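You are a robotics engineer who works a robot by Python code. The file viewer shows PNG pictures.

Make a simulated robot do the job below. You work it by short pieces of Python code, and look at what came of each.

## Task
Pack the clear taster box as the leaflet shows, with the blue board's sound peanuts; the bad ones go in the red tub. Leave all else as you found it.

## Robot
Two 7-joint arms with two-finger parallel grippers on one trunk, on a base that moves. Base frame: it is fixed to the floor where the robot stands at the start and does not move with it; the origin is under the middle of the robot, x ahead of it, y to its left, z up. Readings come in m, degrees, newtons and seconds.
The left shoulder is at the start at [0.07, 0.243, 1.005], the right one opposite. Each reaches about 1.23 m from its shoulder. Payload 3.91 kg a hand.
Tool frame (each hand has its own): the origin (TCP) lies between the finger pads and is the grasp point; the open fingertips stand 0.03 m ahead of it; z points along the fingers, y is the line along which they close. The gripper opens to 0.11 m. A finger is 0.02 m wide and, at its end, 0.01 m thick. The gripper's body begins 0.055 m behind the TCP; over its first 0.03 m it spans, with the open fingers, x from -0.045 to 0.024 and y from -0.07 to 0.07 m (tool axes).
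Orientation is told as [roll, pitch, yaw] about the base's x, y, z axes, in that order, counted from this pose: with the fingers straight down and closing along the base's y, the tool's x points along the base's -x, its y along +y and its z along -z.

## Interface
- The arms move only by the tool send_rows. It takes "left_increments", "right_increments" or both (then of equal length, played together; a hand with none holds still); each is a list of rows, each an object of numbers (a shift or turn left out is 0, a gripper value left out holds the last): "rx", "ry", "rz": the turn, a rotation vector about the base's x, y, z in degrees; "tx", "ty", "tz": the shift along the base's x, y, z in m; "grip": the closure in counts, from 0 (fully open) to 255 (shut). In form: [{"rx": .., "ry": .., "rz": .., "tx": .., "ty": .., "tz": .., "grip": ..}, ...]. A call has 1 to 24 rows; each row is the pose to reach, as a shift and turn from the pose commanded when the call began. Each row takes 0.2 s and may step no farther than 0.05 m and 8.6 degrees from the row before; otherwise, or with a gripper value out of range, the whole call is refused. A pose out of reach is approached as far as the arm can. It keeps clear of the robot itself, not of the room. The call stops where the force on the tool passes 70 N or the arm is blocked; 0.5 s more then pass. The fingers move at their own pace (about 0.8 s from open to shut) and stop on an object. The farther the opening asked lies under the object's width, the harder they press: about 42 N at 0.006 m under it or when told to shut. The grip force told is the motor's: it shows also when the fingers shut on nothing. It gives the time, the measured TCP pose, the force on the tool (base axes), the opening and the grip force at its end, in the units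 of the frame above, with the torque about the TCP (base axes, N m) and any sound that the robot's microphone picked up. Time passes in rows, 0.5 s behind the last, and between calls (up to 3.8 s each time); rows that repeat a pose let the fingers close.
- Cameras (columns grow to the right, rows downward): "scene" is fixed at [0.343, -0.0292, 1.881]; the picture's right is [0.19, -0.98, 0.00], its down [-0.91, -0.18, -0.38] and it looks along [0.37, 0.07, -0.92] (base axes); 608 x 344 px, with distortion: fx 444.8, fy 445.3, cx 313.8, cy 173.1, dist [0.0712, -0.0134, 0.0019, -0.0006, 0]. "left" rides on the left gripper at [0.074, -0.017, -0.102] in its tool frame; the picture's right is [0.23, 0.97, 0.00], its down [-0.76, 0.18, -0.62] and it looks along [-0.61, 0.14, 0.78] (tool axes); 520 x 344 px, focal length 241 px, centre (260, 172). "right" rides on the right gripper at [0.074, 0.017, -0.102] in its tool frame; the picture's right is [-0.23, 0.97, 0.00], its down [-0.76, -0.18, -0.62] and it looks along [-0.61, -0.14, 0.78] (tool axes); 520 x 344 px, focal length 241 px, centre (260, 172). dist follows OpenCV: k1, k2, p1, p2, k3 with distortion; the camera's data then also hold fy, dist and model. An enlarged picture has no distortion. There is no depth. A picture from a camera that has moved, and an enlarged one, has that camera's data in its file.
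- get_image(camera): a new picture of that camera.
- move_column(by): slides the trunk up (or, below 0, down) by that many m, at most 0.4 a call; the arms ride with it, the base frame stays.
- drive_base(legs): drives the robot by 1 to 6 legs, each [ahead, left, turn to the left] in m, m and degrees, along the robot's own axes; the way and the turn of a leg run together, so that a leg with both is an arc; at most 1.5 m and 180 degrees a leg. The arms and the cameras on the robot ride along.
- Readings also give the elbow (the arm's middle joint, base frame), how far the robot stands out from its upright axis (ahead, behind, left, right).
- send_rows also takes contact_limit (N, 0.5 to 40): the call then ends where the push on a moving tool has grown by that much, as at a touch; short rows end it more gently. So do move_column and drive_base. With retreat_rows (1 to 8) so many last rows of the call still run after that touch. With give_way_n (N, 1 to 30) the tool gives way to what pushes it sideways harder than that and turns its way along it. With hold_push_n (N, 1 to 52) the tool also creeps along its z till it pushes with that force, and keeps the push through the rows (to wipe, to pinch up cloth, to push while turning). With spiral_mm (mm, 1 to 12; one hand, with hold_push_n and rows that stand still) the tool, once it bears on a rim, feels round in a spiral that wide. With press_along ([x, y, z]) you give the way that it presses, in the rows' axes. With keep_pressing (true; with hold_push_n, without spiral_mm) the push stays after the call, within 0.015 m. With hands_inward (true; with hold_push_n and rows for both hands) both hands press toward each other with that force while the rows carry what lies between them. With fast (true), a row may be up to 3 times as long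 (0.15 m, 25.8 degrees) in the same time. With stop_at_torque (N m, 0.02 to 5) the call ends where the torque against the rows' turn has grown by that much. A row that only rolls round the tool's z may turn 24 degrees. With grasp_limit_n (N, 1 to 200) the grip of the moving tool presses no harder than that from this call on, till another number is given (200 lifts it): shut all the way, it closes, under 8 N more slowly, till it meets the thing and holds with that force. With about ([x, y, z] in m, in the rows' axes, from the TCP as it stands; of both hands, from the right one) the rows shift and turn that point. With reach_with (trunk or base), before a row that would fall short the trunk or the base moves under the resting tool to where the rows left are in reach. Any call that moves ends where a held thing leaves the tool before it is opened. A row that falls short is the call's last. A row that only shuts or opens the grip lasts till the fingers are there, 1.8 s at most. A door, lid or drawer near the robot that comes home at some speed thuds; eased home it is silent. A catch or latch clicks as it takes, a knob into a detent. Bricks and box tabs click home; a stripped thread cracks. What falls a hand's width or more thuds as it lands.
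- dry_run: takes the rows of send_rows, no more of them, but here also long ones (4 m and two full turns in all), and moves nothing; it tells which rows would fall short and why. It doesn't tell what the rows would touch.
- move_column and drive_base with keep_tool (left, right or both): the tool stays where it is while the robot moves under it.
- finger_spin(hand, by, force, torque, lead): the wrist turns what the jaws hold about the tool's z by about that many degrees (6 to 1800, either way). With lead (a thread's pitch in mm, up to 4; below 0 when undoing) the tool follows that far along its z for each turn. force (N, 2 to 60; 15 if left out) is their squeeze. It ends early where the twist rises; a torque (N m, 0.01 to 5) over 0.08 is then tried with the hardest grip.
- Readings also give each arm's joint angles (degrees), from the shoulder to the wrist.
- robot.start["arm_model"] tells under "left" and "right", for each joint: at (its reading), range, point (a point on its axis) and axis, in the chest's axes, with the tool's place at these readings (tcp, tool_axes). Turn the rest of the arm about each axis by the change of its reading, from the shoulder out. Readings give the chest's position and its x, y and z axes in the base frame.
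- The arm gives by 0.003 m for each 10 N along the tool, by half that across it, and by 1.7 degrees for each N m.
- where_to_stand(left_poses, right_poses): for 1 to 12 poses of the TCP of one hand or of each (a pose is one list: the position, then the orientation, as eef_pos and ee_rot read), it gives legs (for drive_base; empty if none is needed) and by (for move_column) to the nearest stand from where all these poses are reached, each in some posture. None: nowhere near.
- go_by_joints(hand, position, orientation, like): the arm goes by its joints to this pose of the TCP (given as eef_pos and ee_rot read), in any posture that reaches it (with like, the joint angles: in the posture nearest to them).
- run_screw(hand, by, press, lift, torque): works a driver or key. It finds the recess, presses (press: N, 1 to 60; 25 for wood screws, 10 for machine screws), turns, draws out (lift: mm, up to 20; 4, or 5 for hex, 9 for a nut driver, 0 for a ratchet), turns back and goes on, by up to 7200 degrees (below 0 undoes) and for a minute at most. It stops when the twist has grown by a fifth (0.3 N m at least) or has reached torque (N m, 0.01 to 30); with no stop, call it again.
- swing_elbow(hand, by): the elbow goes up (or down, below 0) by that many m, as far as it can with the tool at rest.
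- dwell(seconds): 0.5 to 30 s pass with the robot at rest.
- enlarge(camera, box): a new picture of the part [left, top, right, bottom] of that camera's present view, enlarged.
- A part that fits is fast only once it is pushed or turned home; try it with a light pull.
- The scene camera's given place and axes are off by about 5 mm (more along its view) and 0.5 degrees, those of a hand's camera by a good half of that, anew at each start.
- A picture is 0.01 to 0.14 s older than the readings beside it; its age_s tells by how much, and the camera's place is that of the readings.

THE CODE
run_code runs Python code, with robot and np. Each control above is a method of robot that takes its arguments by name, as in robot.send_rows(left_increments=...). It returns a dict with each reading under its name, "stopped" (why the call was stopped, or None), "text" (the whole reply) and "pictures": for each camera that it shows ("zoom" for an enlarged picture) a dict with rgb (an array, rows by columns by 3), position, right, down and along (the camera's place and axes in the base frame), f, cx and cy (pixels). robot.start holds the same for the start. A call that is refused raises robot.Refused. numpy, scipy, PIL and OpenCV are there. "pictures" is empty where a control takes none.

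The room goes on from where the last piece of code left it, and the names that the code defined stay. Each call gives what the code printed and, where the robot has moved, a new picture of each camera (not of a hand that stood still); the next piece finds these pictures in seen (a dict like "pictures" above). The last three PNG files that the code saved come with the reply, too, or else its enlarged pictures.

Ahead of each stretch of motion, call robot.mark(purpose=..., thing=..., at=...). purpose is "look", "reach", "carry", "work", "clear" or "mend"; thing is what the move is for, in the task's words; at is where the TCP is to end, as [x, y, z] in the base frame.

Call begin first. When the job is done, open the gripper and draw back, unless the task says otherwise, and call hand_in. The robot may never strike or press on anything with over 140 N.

Request:
begin()

```text
The code runs in /workdir/runs/start0.
clock: 0.0
left_eef_pos: [0.7311, 0.2125, 0.9735]
left_ee_rot: [0.2, 0.2, 0.1]
left_ft_force: [-0.4, -0.2, -0.2]
left_moment: [-0.02, 0.01, -0.01]
left_finger_gap: 0.1097
left_finger_force: 0.1
left_joint angles: [80.3, 43.9, -58.6, 108.1, 90.4, -115.3, 62.3]
left_elbow: [0.4792, 0.5952, 0.9544]
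right_eef_pos: [0.715, -0.3873, 1.0298]
right_ee_rot: [0.1, 0.1, 0.0]
right_ft_force: [-0.3, 0.7, 0.2]
right_moment: [0.01, 0.02, 0.02]
right_finger_gap: 0.1103
right_finger_force: 0.0
right_joint angles: [87.2, 59.5, -61.3, 105.9, -84.3, 115.3, -132.8]
right_elbow: [0.3752, -0.6913, 1.0095]
trunk travel left (down, up): [-0.45, 0.49]
robot x, y, heading: [-0.0009, 0.0031, 0.2]
stands out: [0.794, 0.27, 0.69, 0.788]
chest position: [0.0091, -0.0003, 1.0053]
chest axes: [[1.0, 0.0, -0.0094], [0.0, 1.0, 0.0011], [0.0094, -0.0011, 1.0]]
at 0 s; pictures: scene, right, left
```

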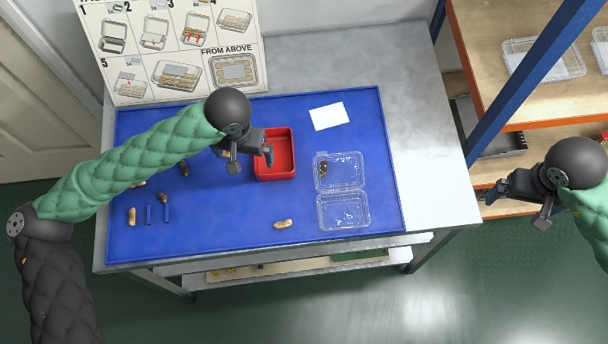

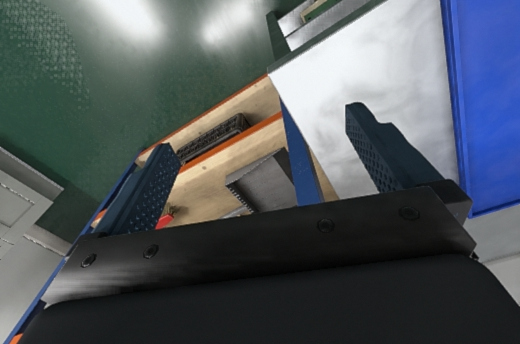

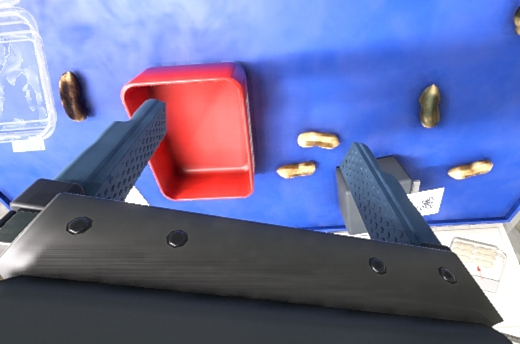

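```python
import numpy as np, cv2
from PIL import Image
print(robot.start.keys())
print(robot.start['text'] if 'text' in robot.start else '')
for k,v in robot.start['pictures'].items():
    print(k,{a:(b if a!='rgb' else b.shape) for a,b in v.items()})
r=robot.enlarge(camera='scene',box=[70,0,270,113])
print(r['text'])
z=r['pictures']['zoom']
print({a:(b if a!='rgb' else b.shape) for a,b in z.items()})
Image.fromarray(z['rgb']).save('leaf.png')
```

```text
dict_keys(['stopped', 'text', 'clock', 'left_eef_pos', 'left_ee_rot', 'left_ft_force', 'left_moment', 'left_finger_gap', 'left_finger_force', 'left_joint angles', 'left_elbow', 'right_eef_pos', 'right_ee_rot', 'right_ft_force', 'right_moment', 'right_finger_gap', 'right_finger_force', 'right_joint angles', 'right_elbow', 'trunk travel left (down, up)', 'robot x, y, heading', 'stands out', 'chest position', 'chest axes', 'pictures', 'arm_model'])
clock: 0.0
left_eef_pos: [0.7311, 0.2125, 0.9735]
left_ee_rot: [0.2, 0.2, 0.1]
left_ft_force: [-0.4, -0.2, -0.2]
left_moment: [-0.02, 0.01, -0.01]
left_finger_gap: 0.1097
left_finger_force: 0.1
left_joint angles: [80.3, 43.9, -58.6, 108.1, 90.4, -115.3, 62.3]
left_elbow: [0.4792, 0.5952, 0.9544]
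right_eef_pos: [0.715, -0.3873, 1.0298]
right_ee_rot: [0.1, 0.1, 0.0]
right_ft_force: [-0.3, 0.7, 0.2]
right_moment: [0.01, 0.02, 0.02]
right_finger_gap: 0.1103
right_finger_force: 0.0
right_joint angles: [87.2, 59.5, -61.3, 105.9, -84.3, 115.3, -132.8]
right_elbow: [0.3752, -0.6913, 1.0095]
trunk travel left (down, up): [-0.45, 0.49]
robot x, y, heading: [-0.0009, 0.0031, 0.2]
stands out: [0.794, 0.27, 0.69, 0.788]
chest position: [0.0091, -0.0003, 1.0053]
chest axes: [[1.0, 0.0, -0.0094], [0.0, 1.0, 0.0011], [0.0094, -0.0011, 1.0]]
scene {'position': array([ 0.343 , -0.0292,  1.881 ]), 'right': array([ 0.1929, -0.9812,  0.    ]), 'down': array([-0.9073, -0.1784, -0.3808]), 'along': array([ 0.3736,  0.0735, -0.9247]), 'f': 444.8, 'cx': 313.8, 'cy': 173.1, 'fy': 445.3, 'dist': array([ 0.0712, -0.0134,  0.0019, -0.0006,  0.    ]), 'model': 'radial', 'age_s': 0.099, 'rgb': (344, 608, 3)}
right {'position': array([ 0.6414, -0.3719,  1.131 ]), 'right': array([0.2268, 0.974 , 0.0018]), 'down': array([ 0.7614, -0.1784,  0.6232]), 'along': array([ 0.6073, -0.14  , -0.782 ]), 'f': 241.2, 'cx': 260.0, 'cy': 172.0, 'age_s': 0.023, 'rgb': (344, 520, 3)}
left {'position': array([0.6551, 0.1935, 1.0749]), 'right': array([-0.226 ,  0.9742,  0.0024]), 'down': array([0.7631, 0.1755, 0.622 ]), 'along': array([ 0.6055,  0.1424, -0.783 ]), 'f': 241.2, 'cx': 260.0, 'cy': 172.0, 'age_s': 0.053, 'rgb': (344, 520, 3)}
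3.08 times; it has an f, cx and cy of its own
{'position': array([ 0.343 , -0.0292,  1.881 ]), 'right': array([ 0.1929, -0.9812,  0.    ]), 'down': array([-0.9073, -0.1784, -0.3808]), 'along': array([ 0.3736,  0.0735, -0.9247]), 'f': 1368.4, 'cx': 737.9, 'cy': 527.2, 'age_s': 0.099, 'rgb': (346, 608, 3)}
at 0 s; pictures: leaf.png
```

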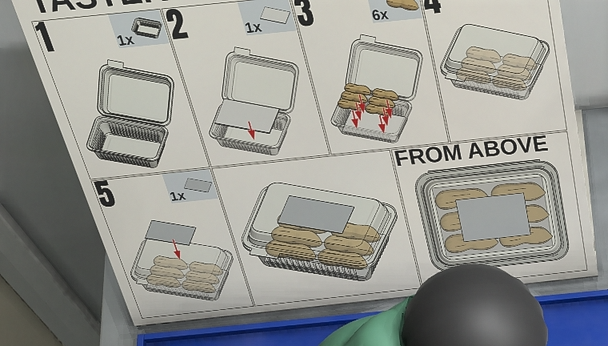

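```python
def zoom(cam,box,name=None,up=1):
    r=robot.enlarge(camera=cam,box=box)
    z=r['pictures']['zoom']
    im=Image.fromarray(z['rgb'])
    if up!=1: im=im.resize((int(im.width*up),int(im.height*up)),Image.LANCZOS)
    if name: im.save(name)
    return z
z1=zoom('scene',[75,0,175,57],'a.png',1.6)
z2=zoom('scene',[160,0,260,57],'b.png',1.6)
z3=zoom('scene',[95,48,195,105],'c.png',1.6)
```

```text
at 0 s; pictures: a.png, b.png, c.png
```

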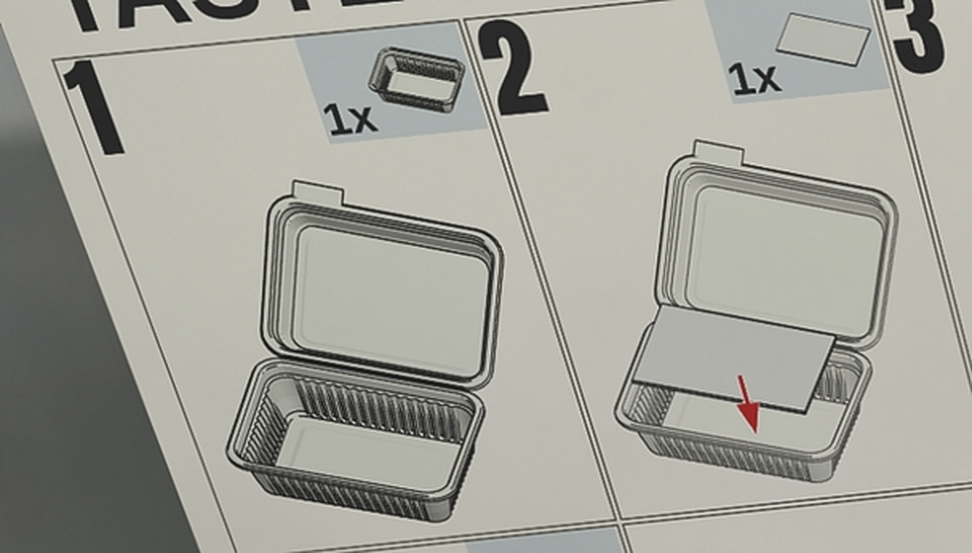

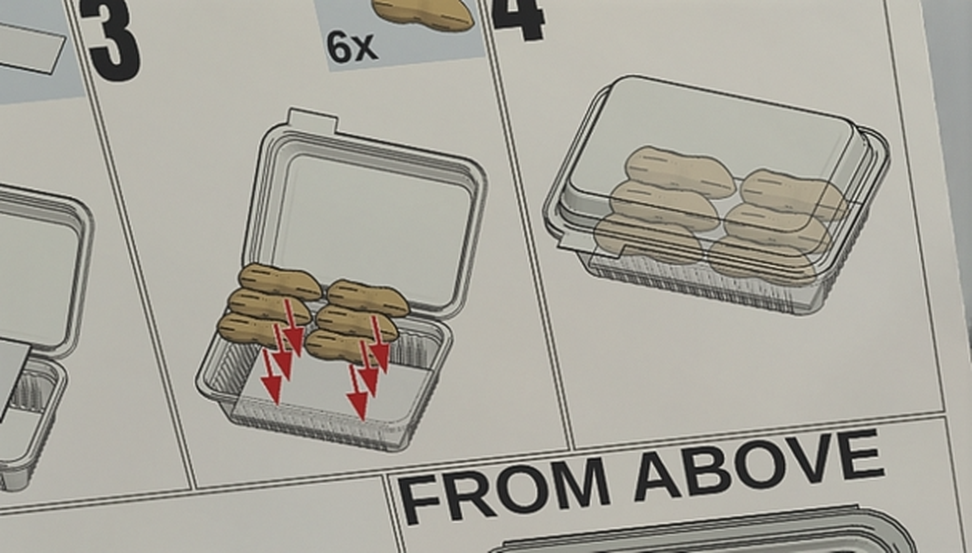

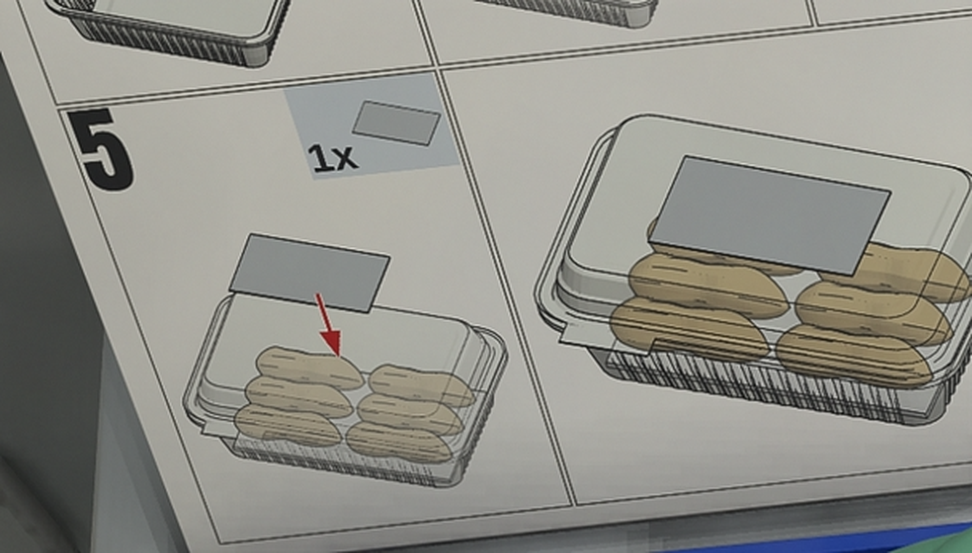

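```python
z1=zoom('scene',[175,42,275,99],'a.png',1.6)
z2=zoom('scene',[255,90,405,240],'b.png',2.2)
z3=zoom('scene',[100,130,280,250],'c.png',2)
```

```text
at 0 s; pictures: a.png, b.png, c.png
```

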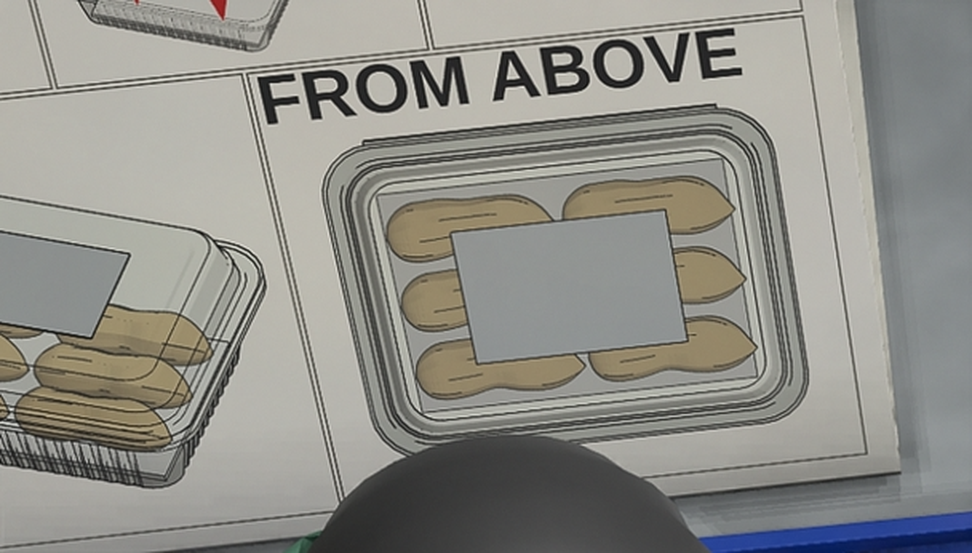

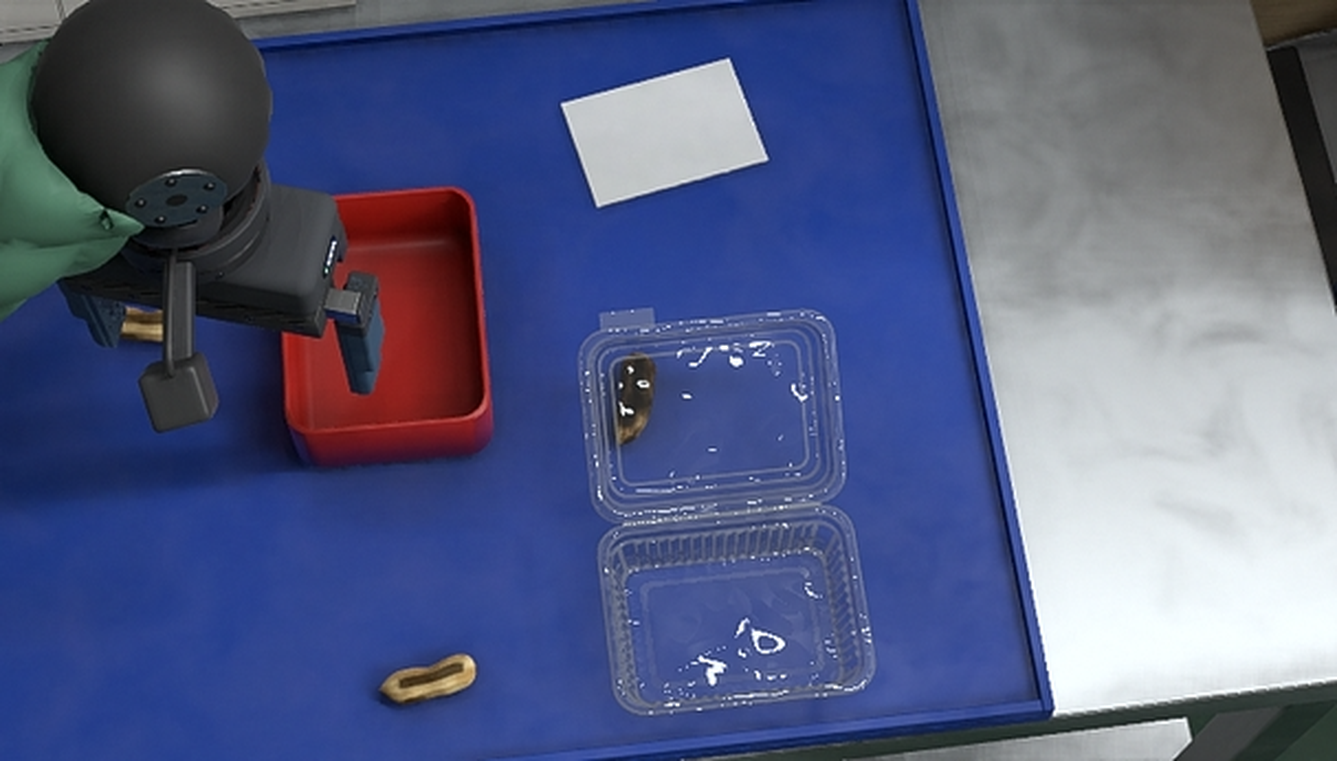

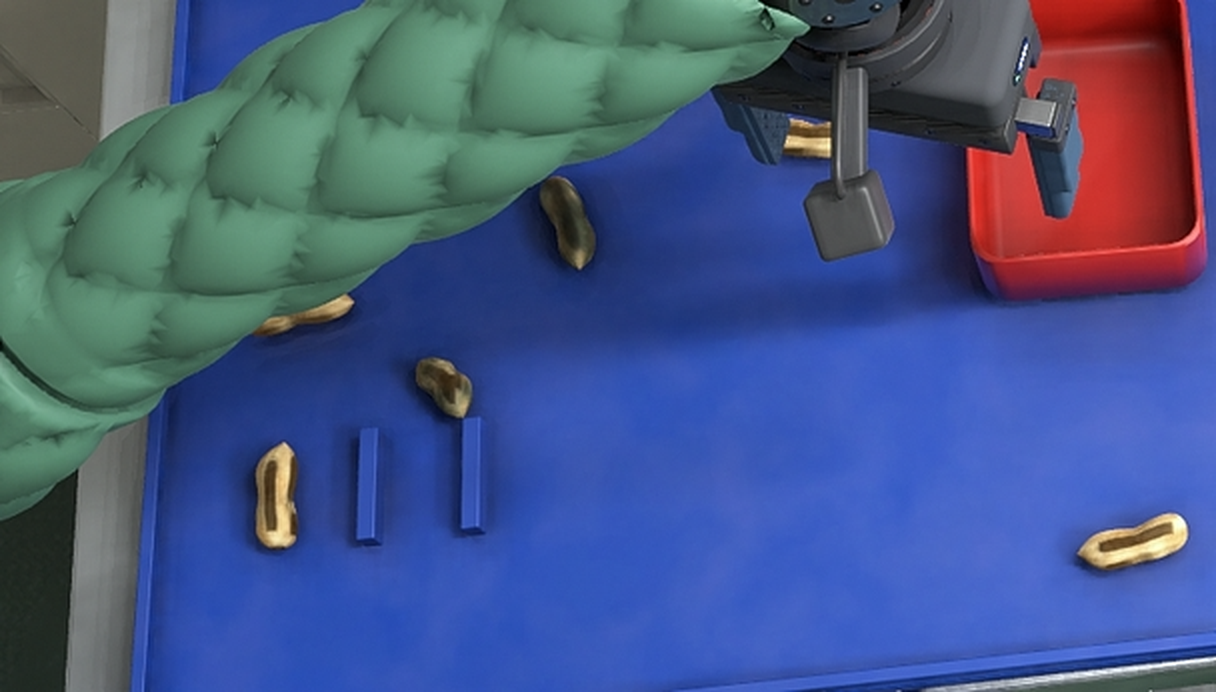

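```python
z1=zoom('left',[260,60,520,232],'a.png',2.4)
z2=zoom('left',[0,0,200,170],'b.png',2.2)
z3=zoom('left',[400,200,520,300],'c.png',2)
```

```text
at 0 s; pictures: a.png, b.png, c.png
```

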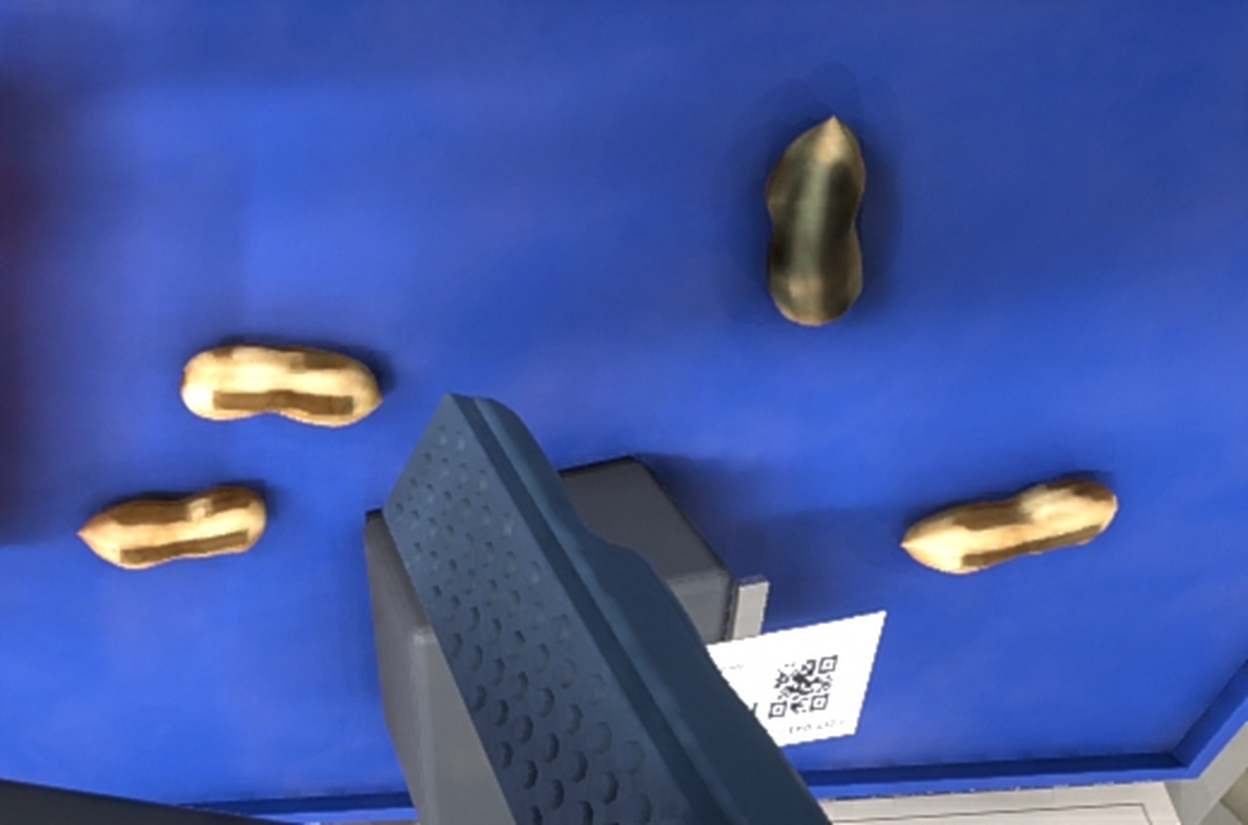

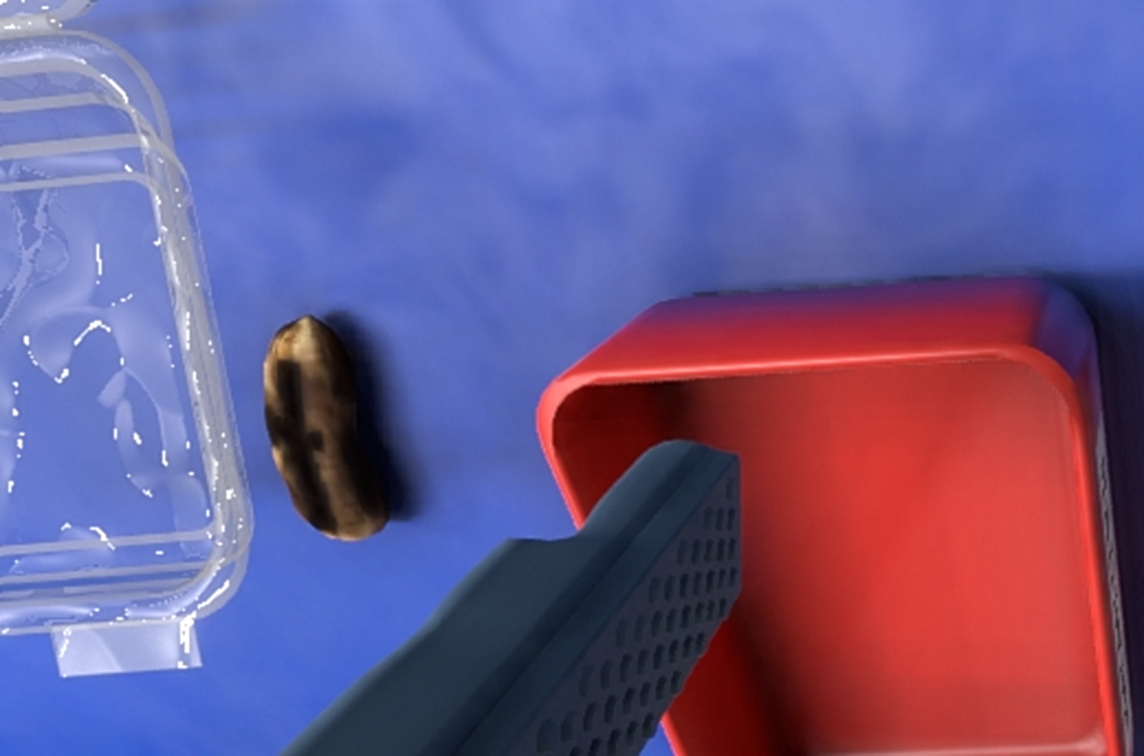

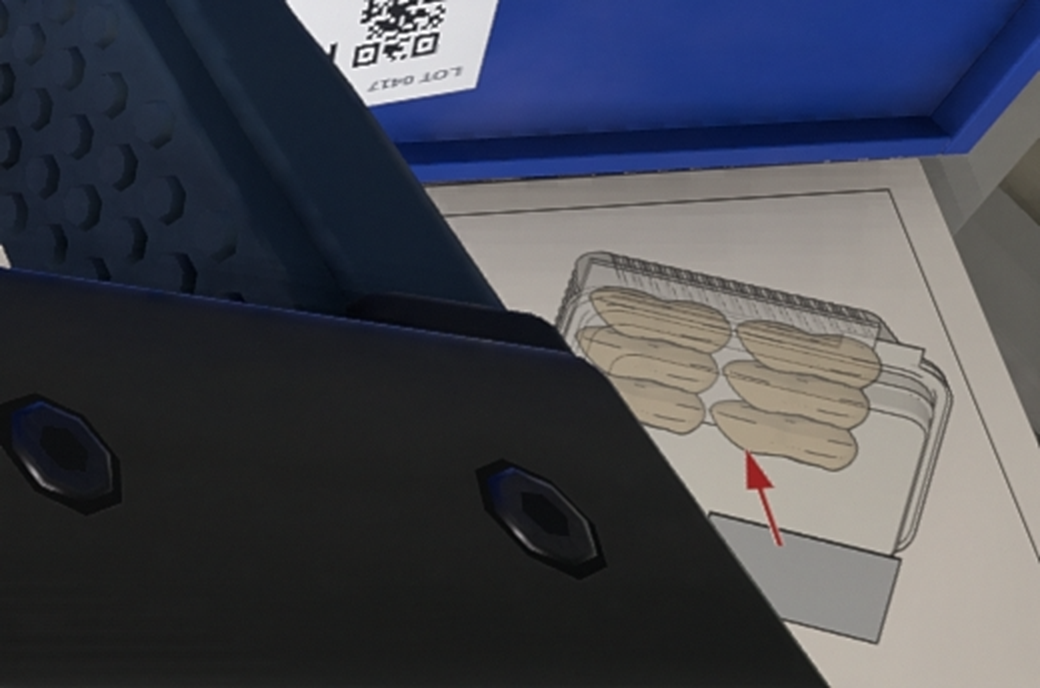

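```python
def ray(p,u,v):
    if 'dist' in p and p.get('dist') is not None:
        K=np.array([[p['f'],0,p['cx']],[0,p.get('fy',p['f']),p['cy']],[0,0,1]])
        n=cv2.undistortPoints(np.array([[[u,v]]],float),K,np.array(p['dist'],float))[0,0]
    else:
        n=np.array([(u-p['cx'])/p['f'],(v-p['cy'])/p.get('fy',p['f'])])
    d=n[0]*np.array(p['right'])+n[1]*np.array(p['down'])+np.array(p['along'])
    return np.array(p['position']),d/np.linalg.norm(d)
def onz(p,u,v,z):
    o,d=ray(p,u,v); return o+d*(z-o[2])/d[2]
def tri(*obs):
    A=np.zeros((3,3));b=np.zeros(3);rs=[]
    for p,u,v in obs:
        o,d=ray(p,u,v);M=np.eye(3)-np.outer(d,d);A+=M;b+=M@o;rs.append((o,M))
    X=np.linalg.solve(A,b)
    return X,[round(float(np.linalg.norm(M@(X-o))),4) for o,M in rs]
def proj(p,X):
    X=np.array(X,float)-p['position']
    x,y,z=X@p['right'],X@p['down'],X@p['along']
    x/=z;y/=z
    if 'dist' in p:
        k1,k2,p1,p2,k3=p['dist'];r2=x*x+y*y;c=1+k1*r2+k2*r2*r2
        x,y=x*c+2*p1*x*y+p2*(r2+2*x*x),y*c+p1*(r2+2*y*y)+2*p2*x*y
    return np.array([p['cx']+p['f']*x,p['cy']+p.get('fy',p['f'])*y])
np.set_printoptions(precision=4,suppress=True)
S0=robot.start['pictures']['scene'];L0=robot.start['pictures']['left'];R0=robot.start['pictures']['right']
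print(tri((S0,324,168),(L0,72,96)))
print(tri((S0,184,163),(L0,429,106)))
print(tri((S0,184,167),(L0,429,106)))
zA=zoom('scene',[290,135,400,245],'a.png',3)
zB=zoom('scene',[295,90,365,140],'b.png',2)
zC=zoom('scene',[110,150,200,235],'c.png',3)
for z in (zA,zB,zC): print(z['rgb'].shape)
```

```text
(array([0.7846, 0.0311, 0.8378]), [0.0012, 0.0012])
(array([0.7142, 0.372 , 0.8603]), [0.0055, 0.0055])
(array([0.7104, 0.3723, 0.8563]), [0.0005, 0.0005])
(346, 608, 3)
(346, 608, 3)
(346, 608, 3)
at 0 s; pictures: a.png, b.png, c.png
```

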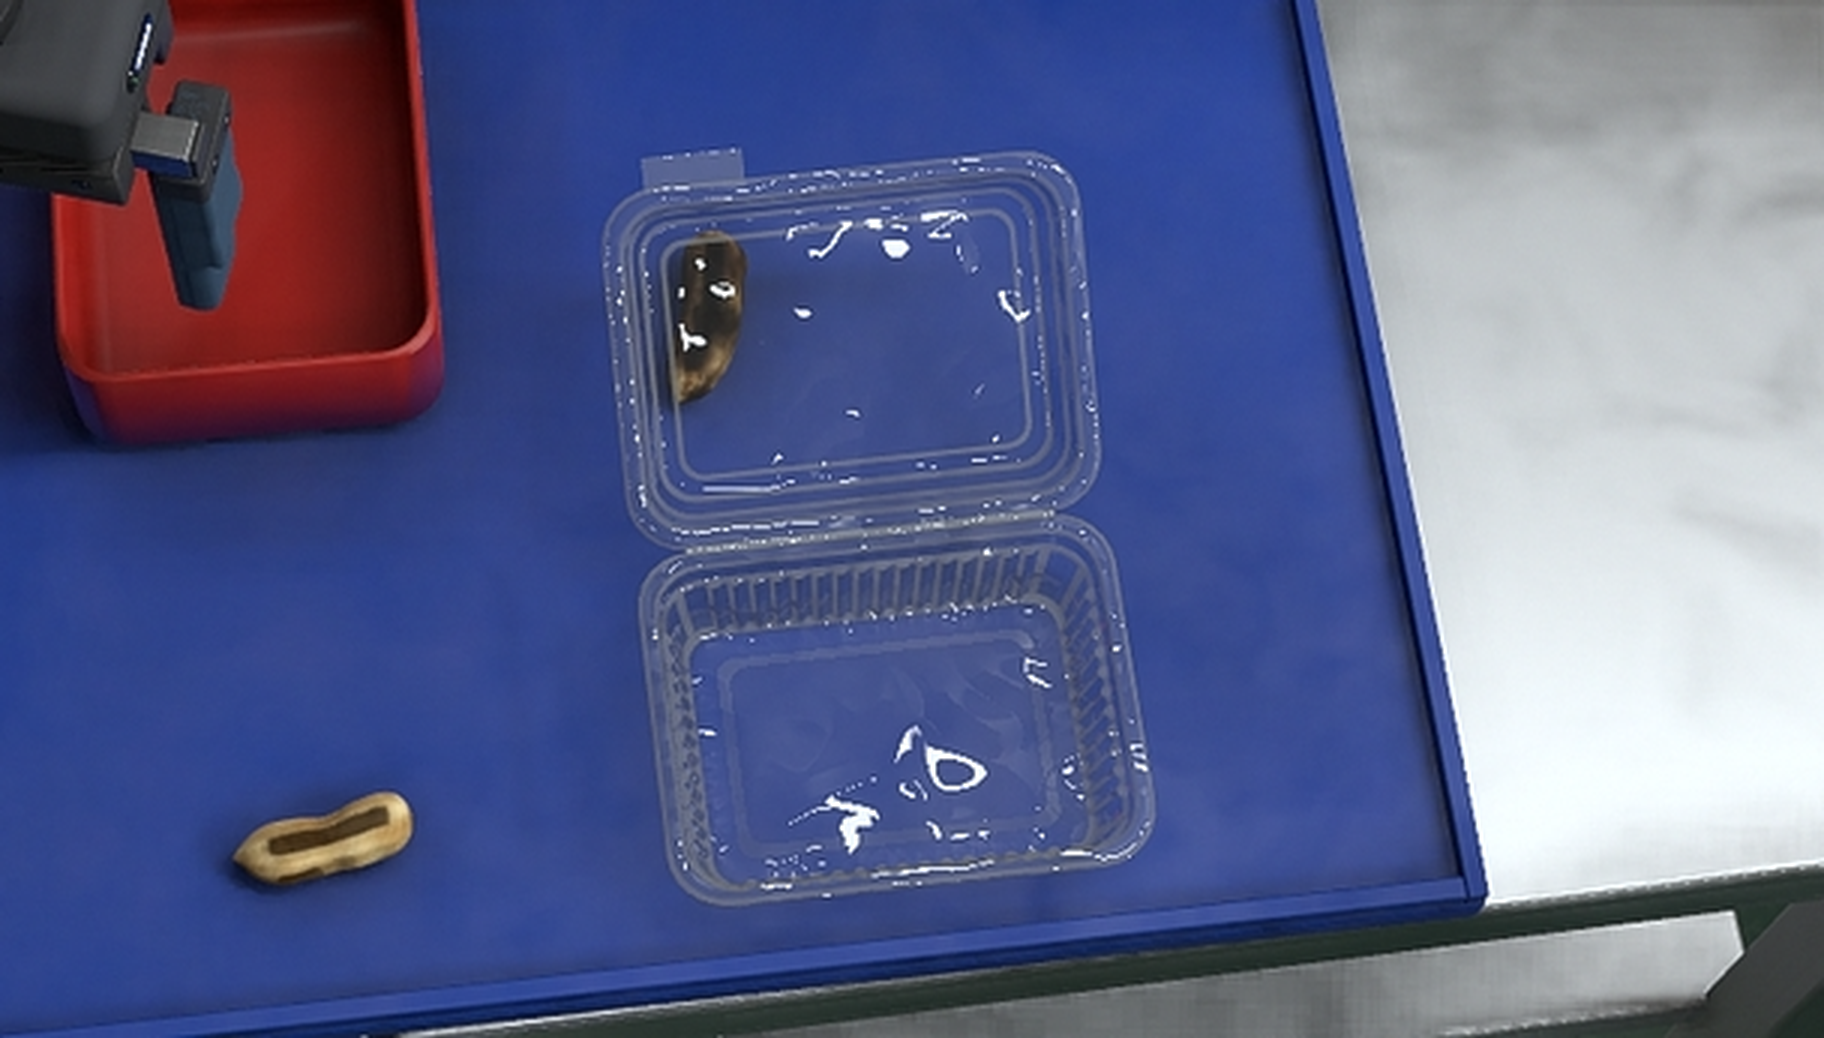

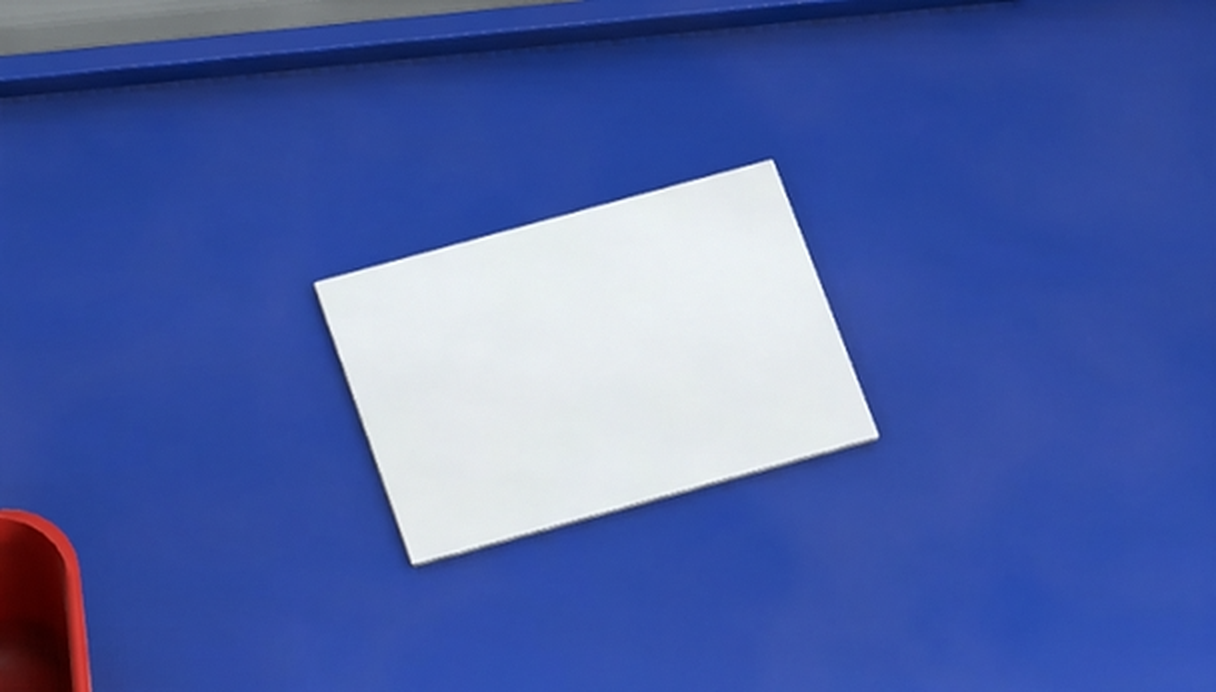

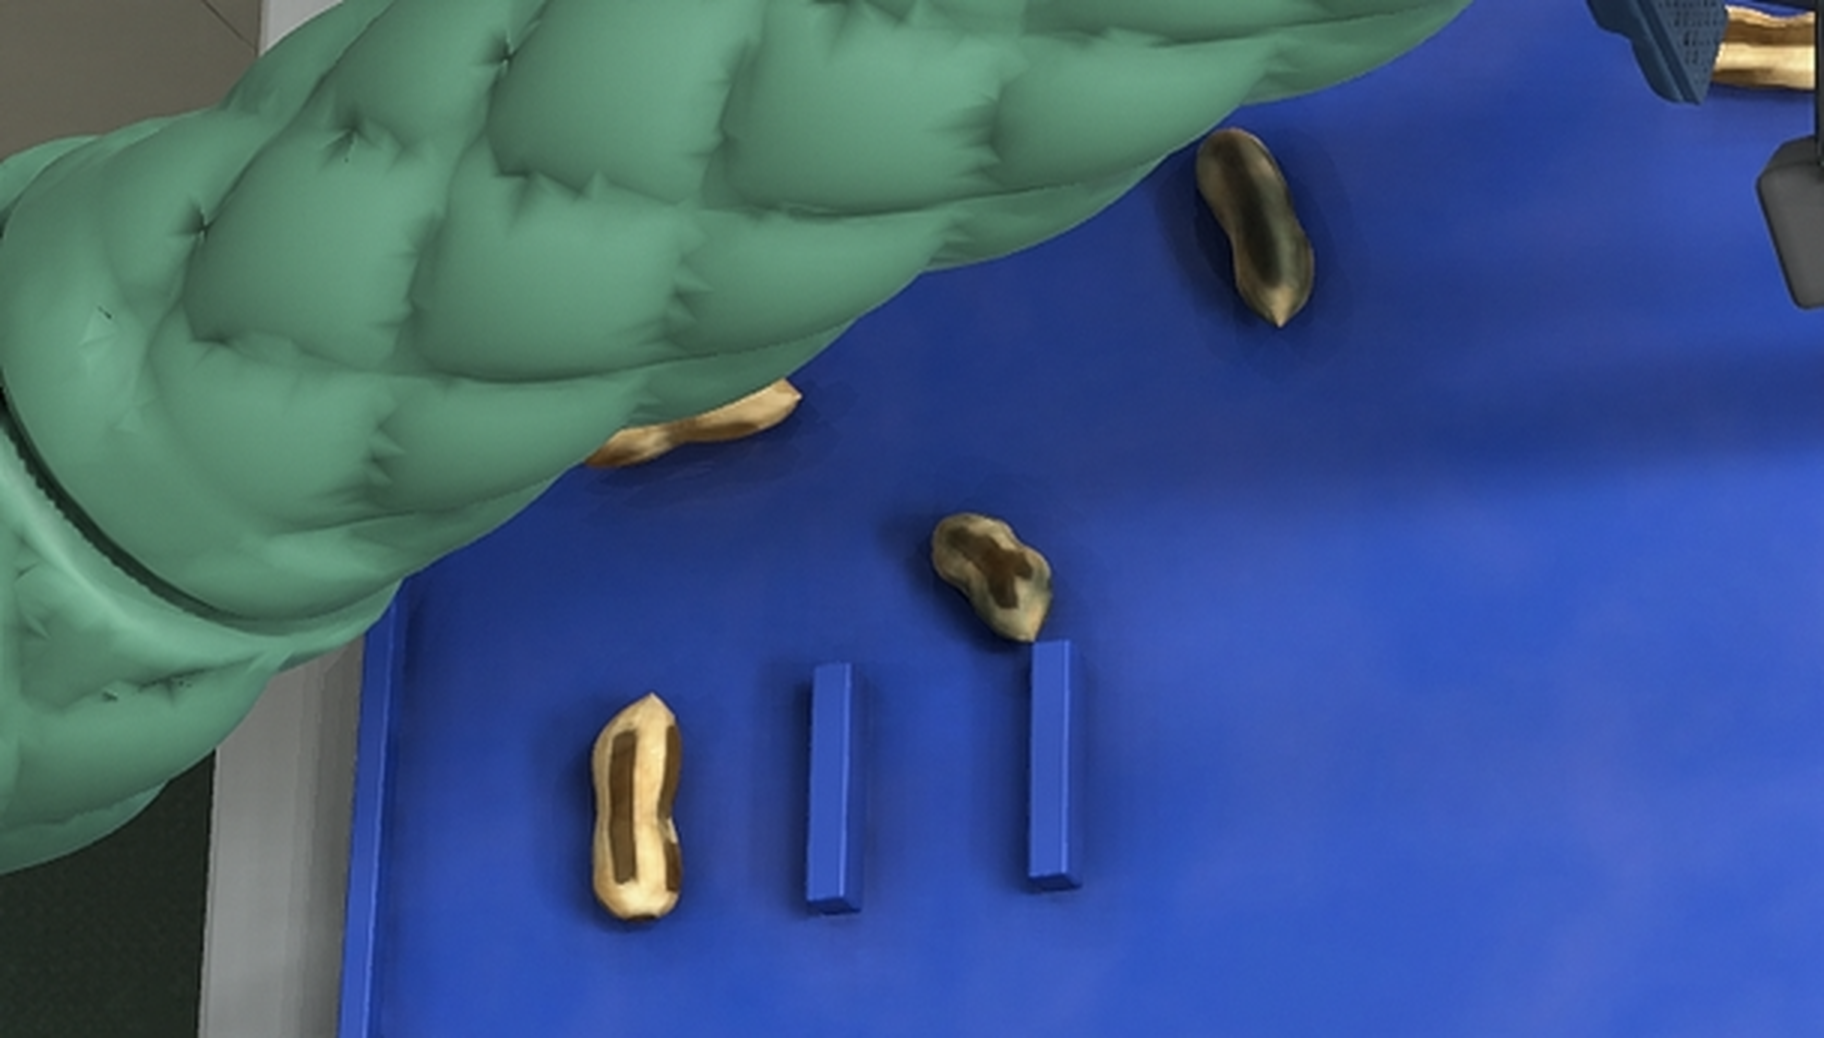

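```python
zLa=zoom('left',[260,60,520,232]); zLb=zoom('left',[0,0,200,170]); zSb=zoom('scene',[255,90,405,240])
def T(*o): 
    X,e=tri(*[(p,(u+.5)/s-.5,(v+.5)/s-.5) for p,u,v,s in o]); print(X,e); return X
def O(p,u,v,s,z): return onz(p,(u+.5)/s-.5,(v+.5)/s-.5,z)
print('dark tip');T((zA,681,402,3),(zLb,309,316,2.2))
print('dark end');T((zA,715,232,3),(zLb,350,540,2.2))
print('green tip');T((zC,1281,325,3),(zLa,833,116,2.4))
print('green end');T((zC,1228,128,3),(zLa,815,325,2.4))
print('tab corners');T((zA,642,158,3),(zLb,201,665,2.2));T((zA,741,148,3),(zLb,62,676,2.2))
print('tub rim corner');T((zA,430,340,3),(zLb,550,390,2.2));T((zA,70,370,3),(zLb,1065,362,2.2))
```

```text
dark tip
[0.7578 0.0353 0.8384] [0.0021, 0.0021]
dark end
[0.8064 0.0358 0.8447] [0.0028, 0.0028]
green tip
[0.6889 0.3605 0.8569] [0.002, 0.002]
green end
[0.726  0.3811 0.863 ] [0.0014, 0.0014]
tab corners
[0.791  0.0534 0.9157] [0.0024, 0.0024]
[0.7985 0.0293 0.916 ] [0.0025, 0.0025]
tub rim corner
[0.7465 0.1    0.8757] [0.0011, 0.0011]
[0.7246 0.192  0.8634] [0.0007, 0.0007]
at 0 s; pictures: 015_zoom.png, 016_zoom.png, 017_zoom.png
```

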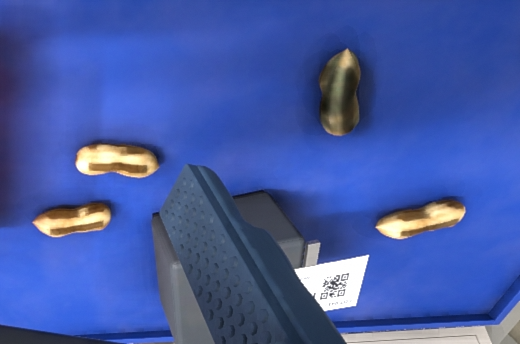

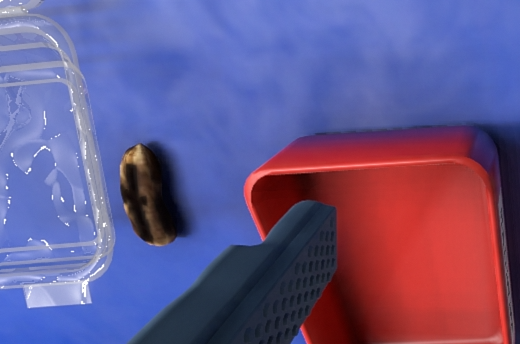

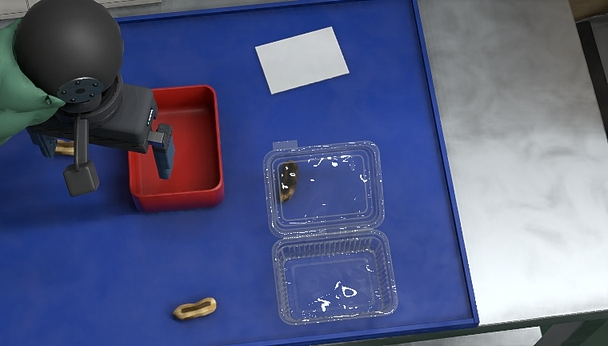

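```python
zb=0.84
c=[O(zB,u,v,2,zb) for u,v in [(314,283),(772,159),(878,435),(413,564)]]
print('liner',np.array(c),[np.linalg.norm(c[i]-c[(i+1)%4]) for i in range(4)],np.mean(c,0))
print('box floor');
for u,v in [(690,635),(1060,598),(1100,850),(725,888)]: print(O(zA,u,v,3,zb))
print('box rim')
for u,v in [(635,560),(1105,512),(1162,860),(675,912)]: print(O(zA,u,v,3,zb+.03))
print('board corners')
for u,v in [(116,108),(379,87),(404,230),(106,265)]: print(onz(S0,u,v,zb+.008))
print('peanuts')
for u,v in [(283,224),(132,215),(139,184),(162,197),(184,167),(324,168)]: print(onz(S0,u,v,zb+.009))
for u,v in [(318,139),(296,169),(470,169),(429,106),(72,96)]: print(onz(L0,u,v,zb+.009))
print('bars');
for u,v in [(832,663),(826,900),(1050,641),(1050,877)]: print(O(zC,u,v,3,zb+.008))
lp=np.array(robot.start['left_eef_pos']);rp=np.array(robot.start['right_eef_pos'])
for P in (lp,rp):
  for s in (1,-1): print(proj(S0,P+[0,s*0.06,-0.03]))
zD=zoom('scene',[205,120,285,185],'a.png',2)
zE=zoom('scene',[470,160,570,235],'b.png',2)
from PIL import ImageDraw
def mark(z,pts,name,up=2):
    im=Image.fromarray(z['rgb']); im=im.resize((int(im.width*up),int(im.height*up)),Image.LANCZOS); d=ImageDraw.Draw(im)
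    for P in pts:
        u,v=(proj(z,P)+.5)*up-.5; d.ellipse([u-2,v-2,u+2,v+2],outline=(255,255,0),fill=(255,0,255))
    im.save(name)
mark(zD,[lp+[sx*0.01,s*y,-0.03] for s in (1,-1) for sx in (1,-1) for y in (0.055,0.065)],'a.png')
mark(zE,[rp+[sx*0.01,s*y,-0.03] for s in (1,-1) for sx in (1,-1) for y in (0.055,0.065)],'b.png')
mark(L0,[lp+[sx*0.01,s*y,-0.03] for s in (1,-1) for sx in (1,-1) for y in (0.055,0.065)],'c.png',2.5)
```

```text
liner [[ 0.939   0.102   0.84  ]
 [ 0.9835  0.0196  0.84  ]
 [ 0.9271 -0.0107  0.84  ]
 [ 0.8826  0.0714  0.84  ]] [np.float64(0.09359981109095887), np.float64(0.06408161210244832), np.float64(0.093391998150648), np.float64(0.06415415505006758)] [0.9331 0.0456 0.84  ]
box floor
[0.6912 0.0204 0.84  ]
[ 0.7199 -0.0727  0.84  ]
[ 0.6545 -0.0932  0.84  ]
[ 0.6262 -0.001   0.84  ]
box rim
[0.6982 0.0365 0.87  ]
[ 0.7343 -0.0791  0.87  ]
[ 0.646  -0.1068  0.87  ]
[0.6097 0.0092 0.87  ]
board corners
[0.8421 0.5994 0.848 ]
[ 1.0429 -0.0723  0.848 ]
[ 0.6585 -0.1856  0.848 ]
[0.4479 0.4734 0.848 ]
peanuts
[0.6167 0.0997 0.849 ]
[0.5706 0.4577 0.849 ]
[0.649  0.4687 0.849 ]
[0.6273 0.4032 0.849 ]
[0.7136 0.3754 0.849 ]
[0.7785 0.0303 0.849 ]
[0.7714 0.2853 0.849 ]
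[0.8158 0.2751 0.849 ]
[0.7695 0.4766 0.849 ]
[0.7117 0.378  0.849 ]
[0.7797 0.0387 0.849 ]
bars
[0.6033 0.4287 0.848 ]
[0.5567 0.4138 0.848 ]
[0.6161 0.3877 0.848 ]
[0.5695 0.3724 0.848 ]
[218.3259 151.99  ]
[268.8936 161.139 ]
[489.4428 197.9667]
[550.2731 209.0223]
at 0 s; pictures: a.png, b.png, c.png
```

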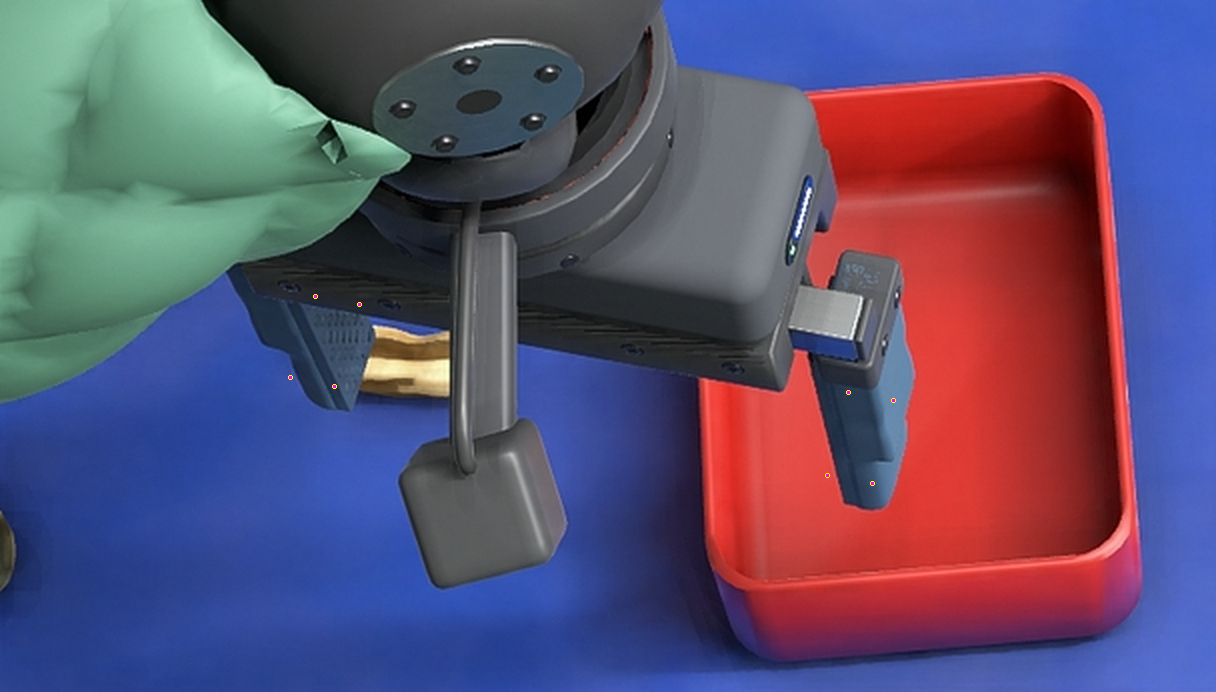

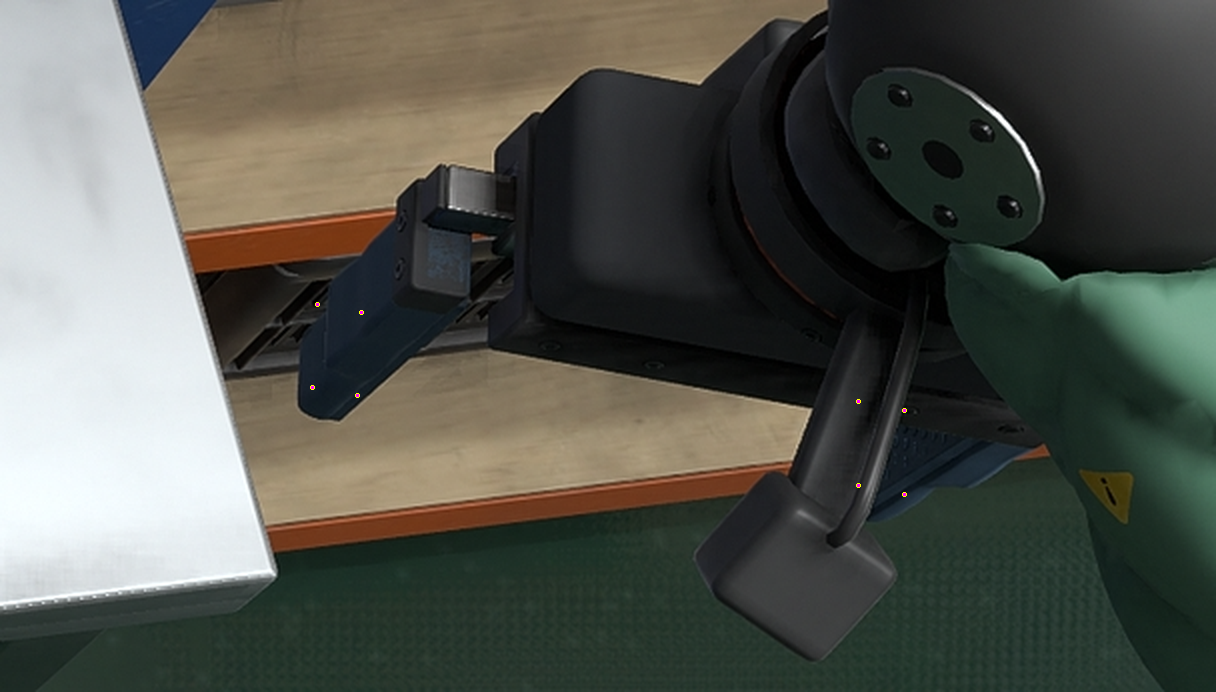

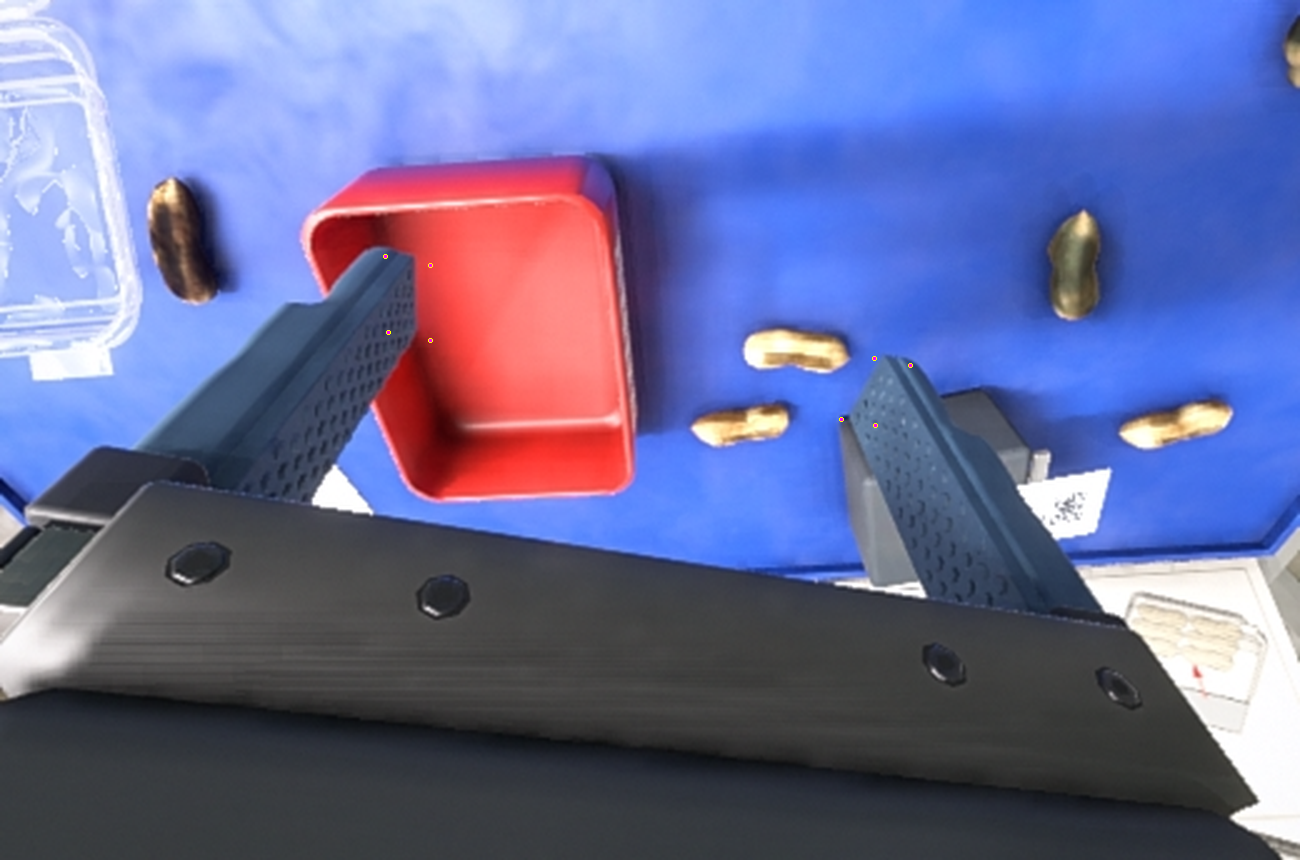

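```python
import json
am=robot.start['arm_model']
for h in ('left','right'):
    print(h)
    x=am[h]
    if isinstance(x,dict):
        for k,v in x.items(): print(' ',k,v)
    else: print(x)
print([k for k in am])
print([a for a in dir(robot) if not a.startswith('_')])
```

```text
left
  at [80.31, 43.93, -58.57, 108.15, 90.4, -115.35, 62.26]
  range [[-66.0, 170.0], [-23.0, 147.0], [-147.0, 147.0], [2.0, 144.0], [-164.0, 164.0], [-115.0, 115.0], [-172.0, 172.0]]
  point [[0.0605, 0.157, 0.0011], [0.0605, 0.2436, 0.0011], [0.1759, 0.3561, -0.0176], [0.4698, 0.5959, -0.0456], [0.5685, 0.4856, 0.0249], [0.7086, 0.2141, 0.173], [0.7096, 0.2141, 0.118]]
  axis [[0.0, -1.0, 0.0011], [0.159, 0.0011, 0.9873], [-0.711, -0.6936, 0.1153], [0.2215, -0.3765, -0.8995], [-0.4127, 0.7996, -0.4363], [-0.885, -0.4653, -0.0155], [-0.0179, 0.0009, 0.9998]]
  slides [False, False, False, False, False, False, False]
  tcp [0.7121, 0.214, -0.017]
  tool_axes [[-0.9998, 0.0001, -0.0179], [0.0002, 1.0, -0.0009], [0.0179, -0.0009, -0.9998]]
right
  at [87.18, 59.52, -61.33, 105.86, -84.26, 115.29, -132.82]
  range [[-66.0, 170.0], [-23.0, 147.0], [-147.0, 147.0], [2.0, 144.0], [-164.0, 164.0], [-115.0, 115.0], [-172.0, 172.0]]
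  point [[0.0605, -0.1548, 0.0015], [0.0605, -0.2414, 0.0016], [0.1427, -0.3812, -0.0015], [0.3633, -0.691, 0.0078], [0.4862, -0.6112, 0.0815], [0.6922, -0.3857, 0.2298], [0.6931, -0.3858, 0.1748]]
  axis [[0.0, -1.0, 0.0011], [-0.0397, -0.0011, -0.9992], [0.5068, -0.8619, -0.0192], [-0.3782, -0.2423, 0.8934], [0.6067, 0.6641, 0.437], [-0.7335, 0.6796, -0.0143], [0.0179, -0.0017, -0.9998]]
  slides [False, False, False, False, False, False, False]
  tcp [0.6956, -0.3861, 0.0399]
  tool_axes [[-0.9998, -0.0002, -0.0179], [-0.0001, 1.0, -0.0017], [0.0179, -0.0017, -0.9998]]
['left', 'right']
['Refused', 'start']
at 0 s; pictures: none, as the robot has not moved
```

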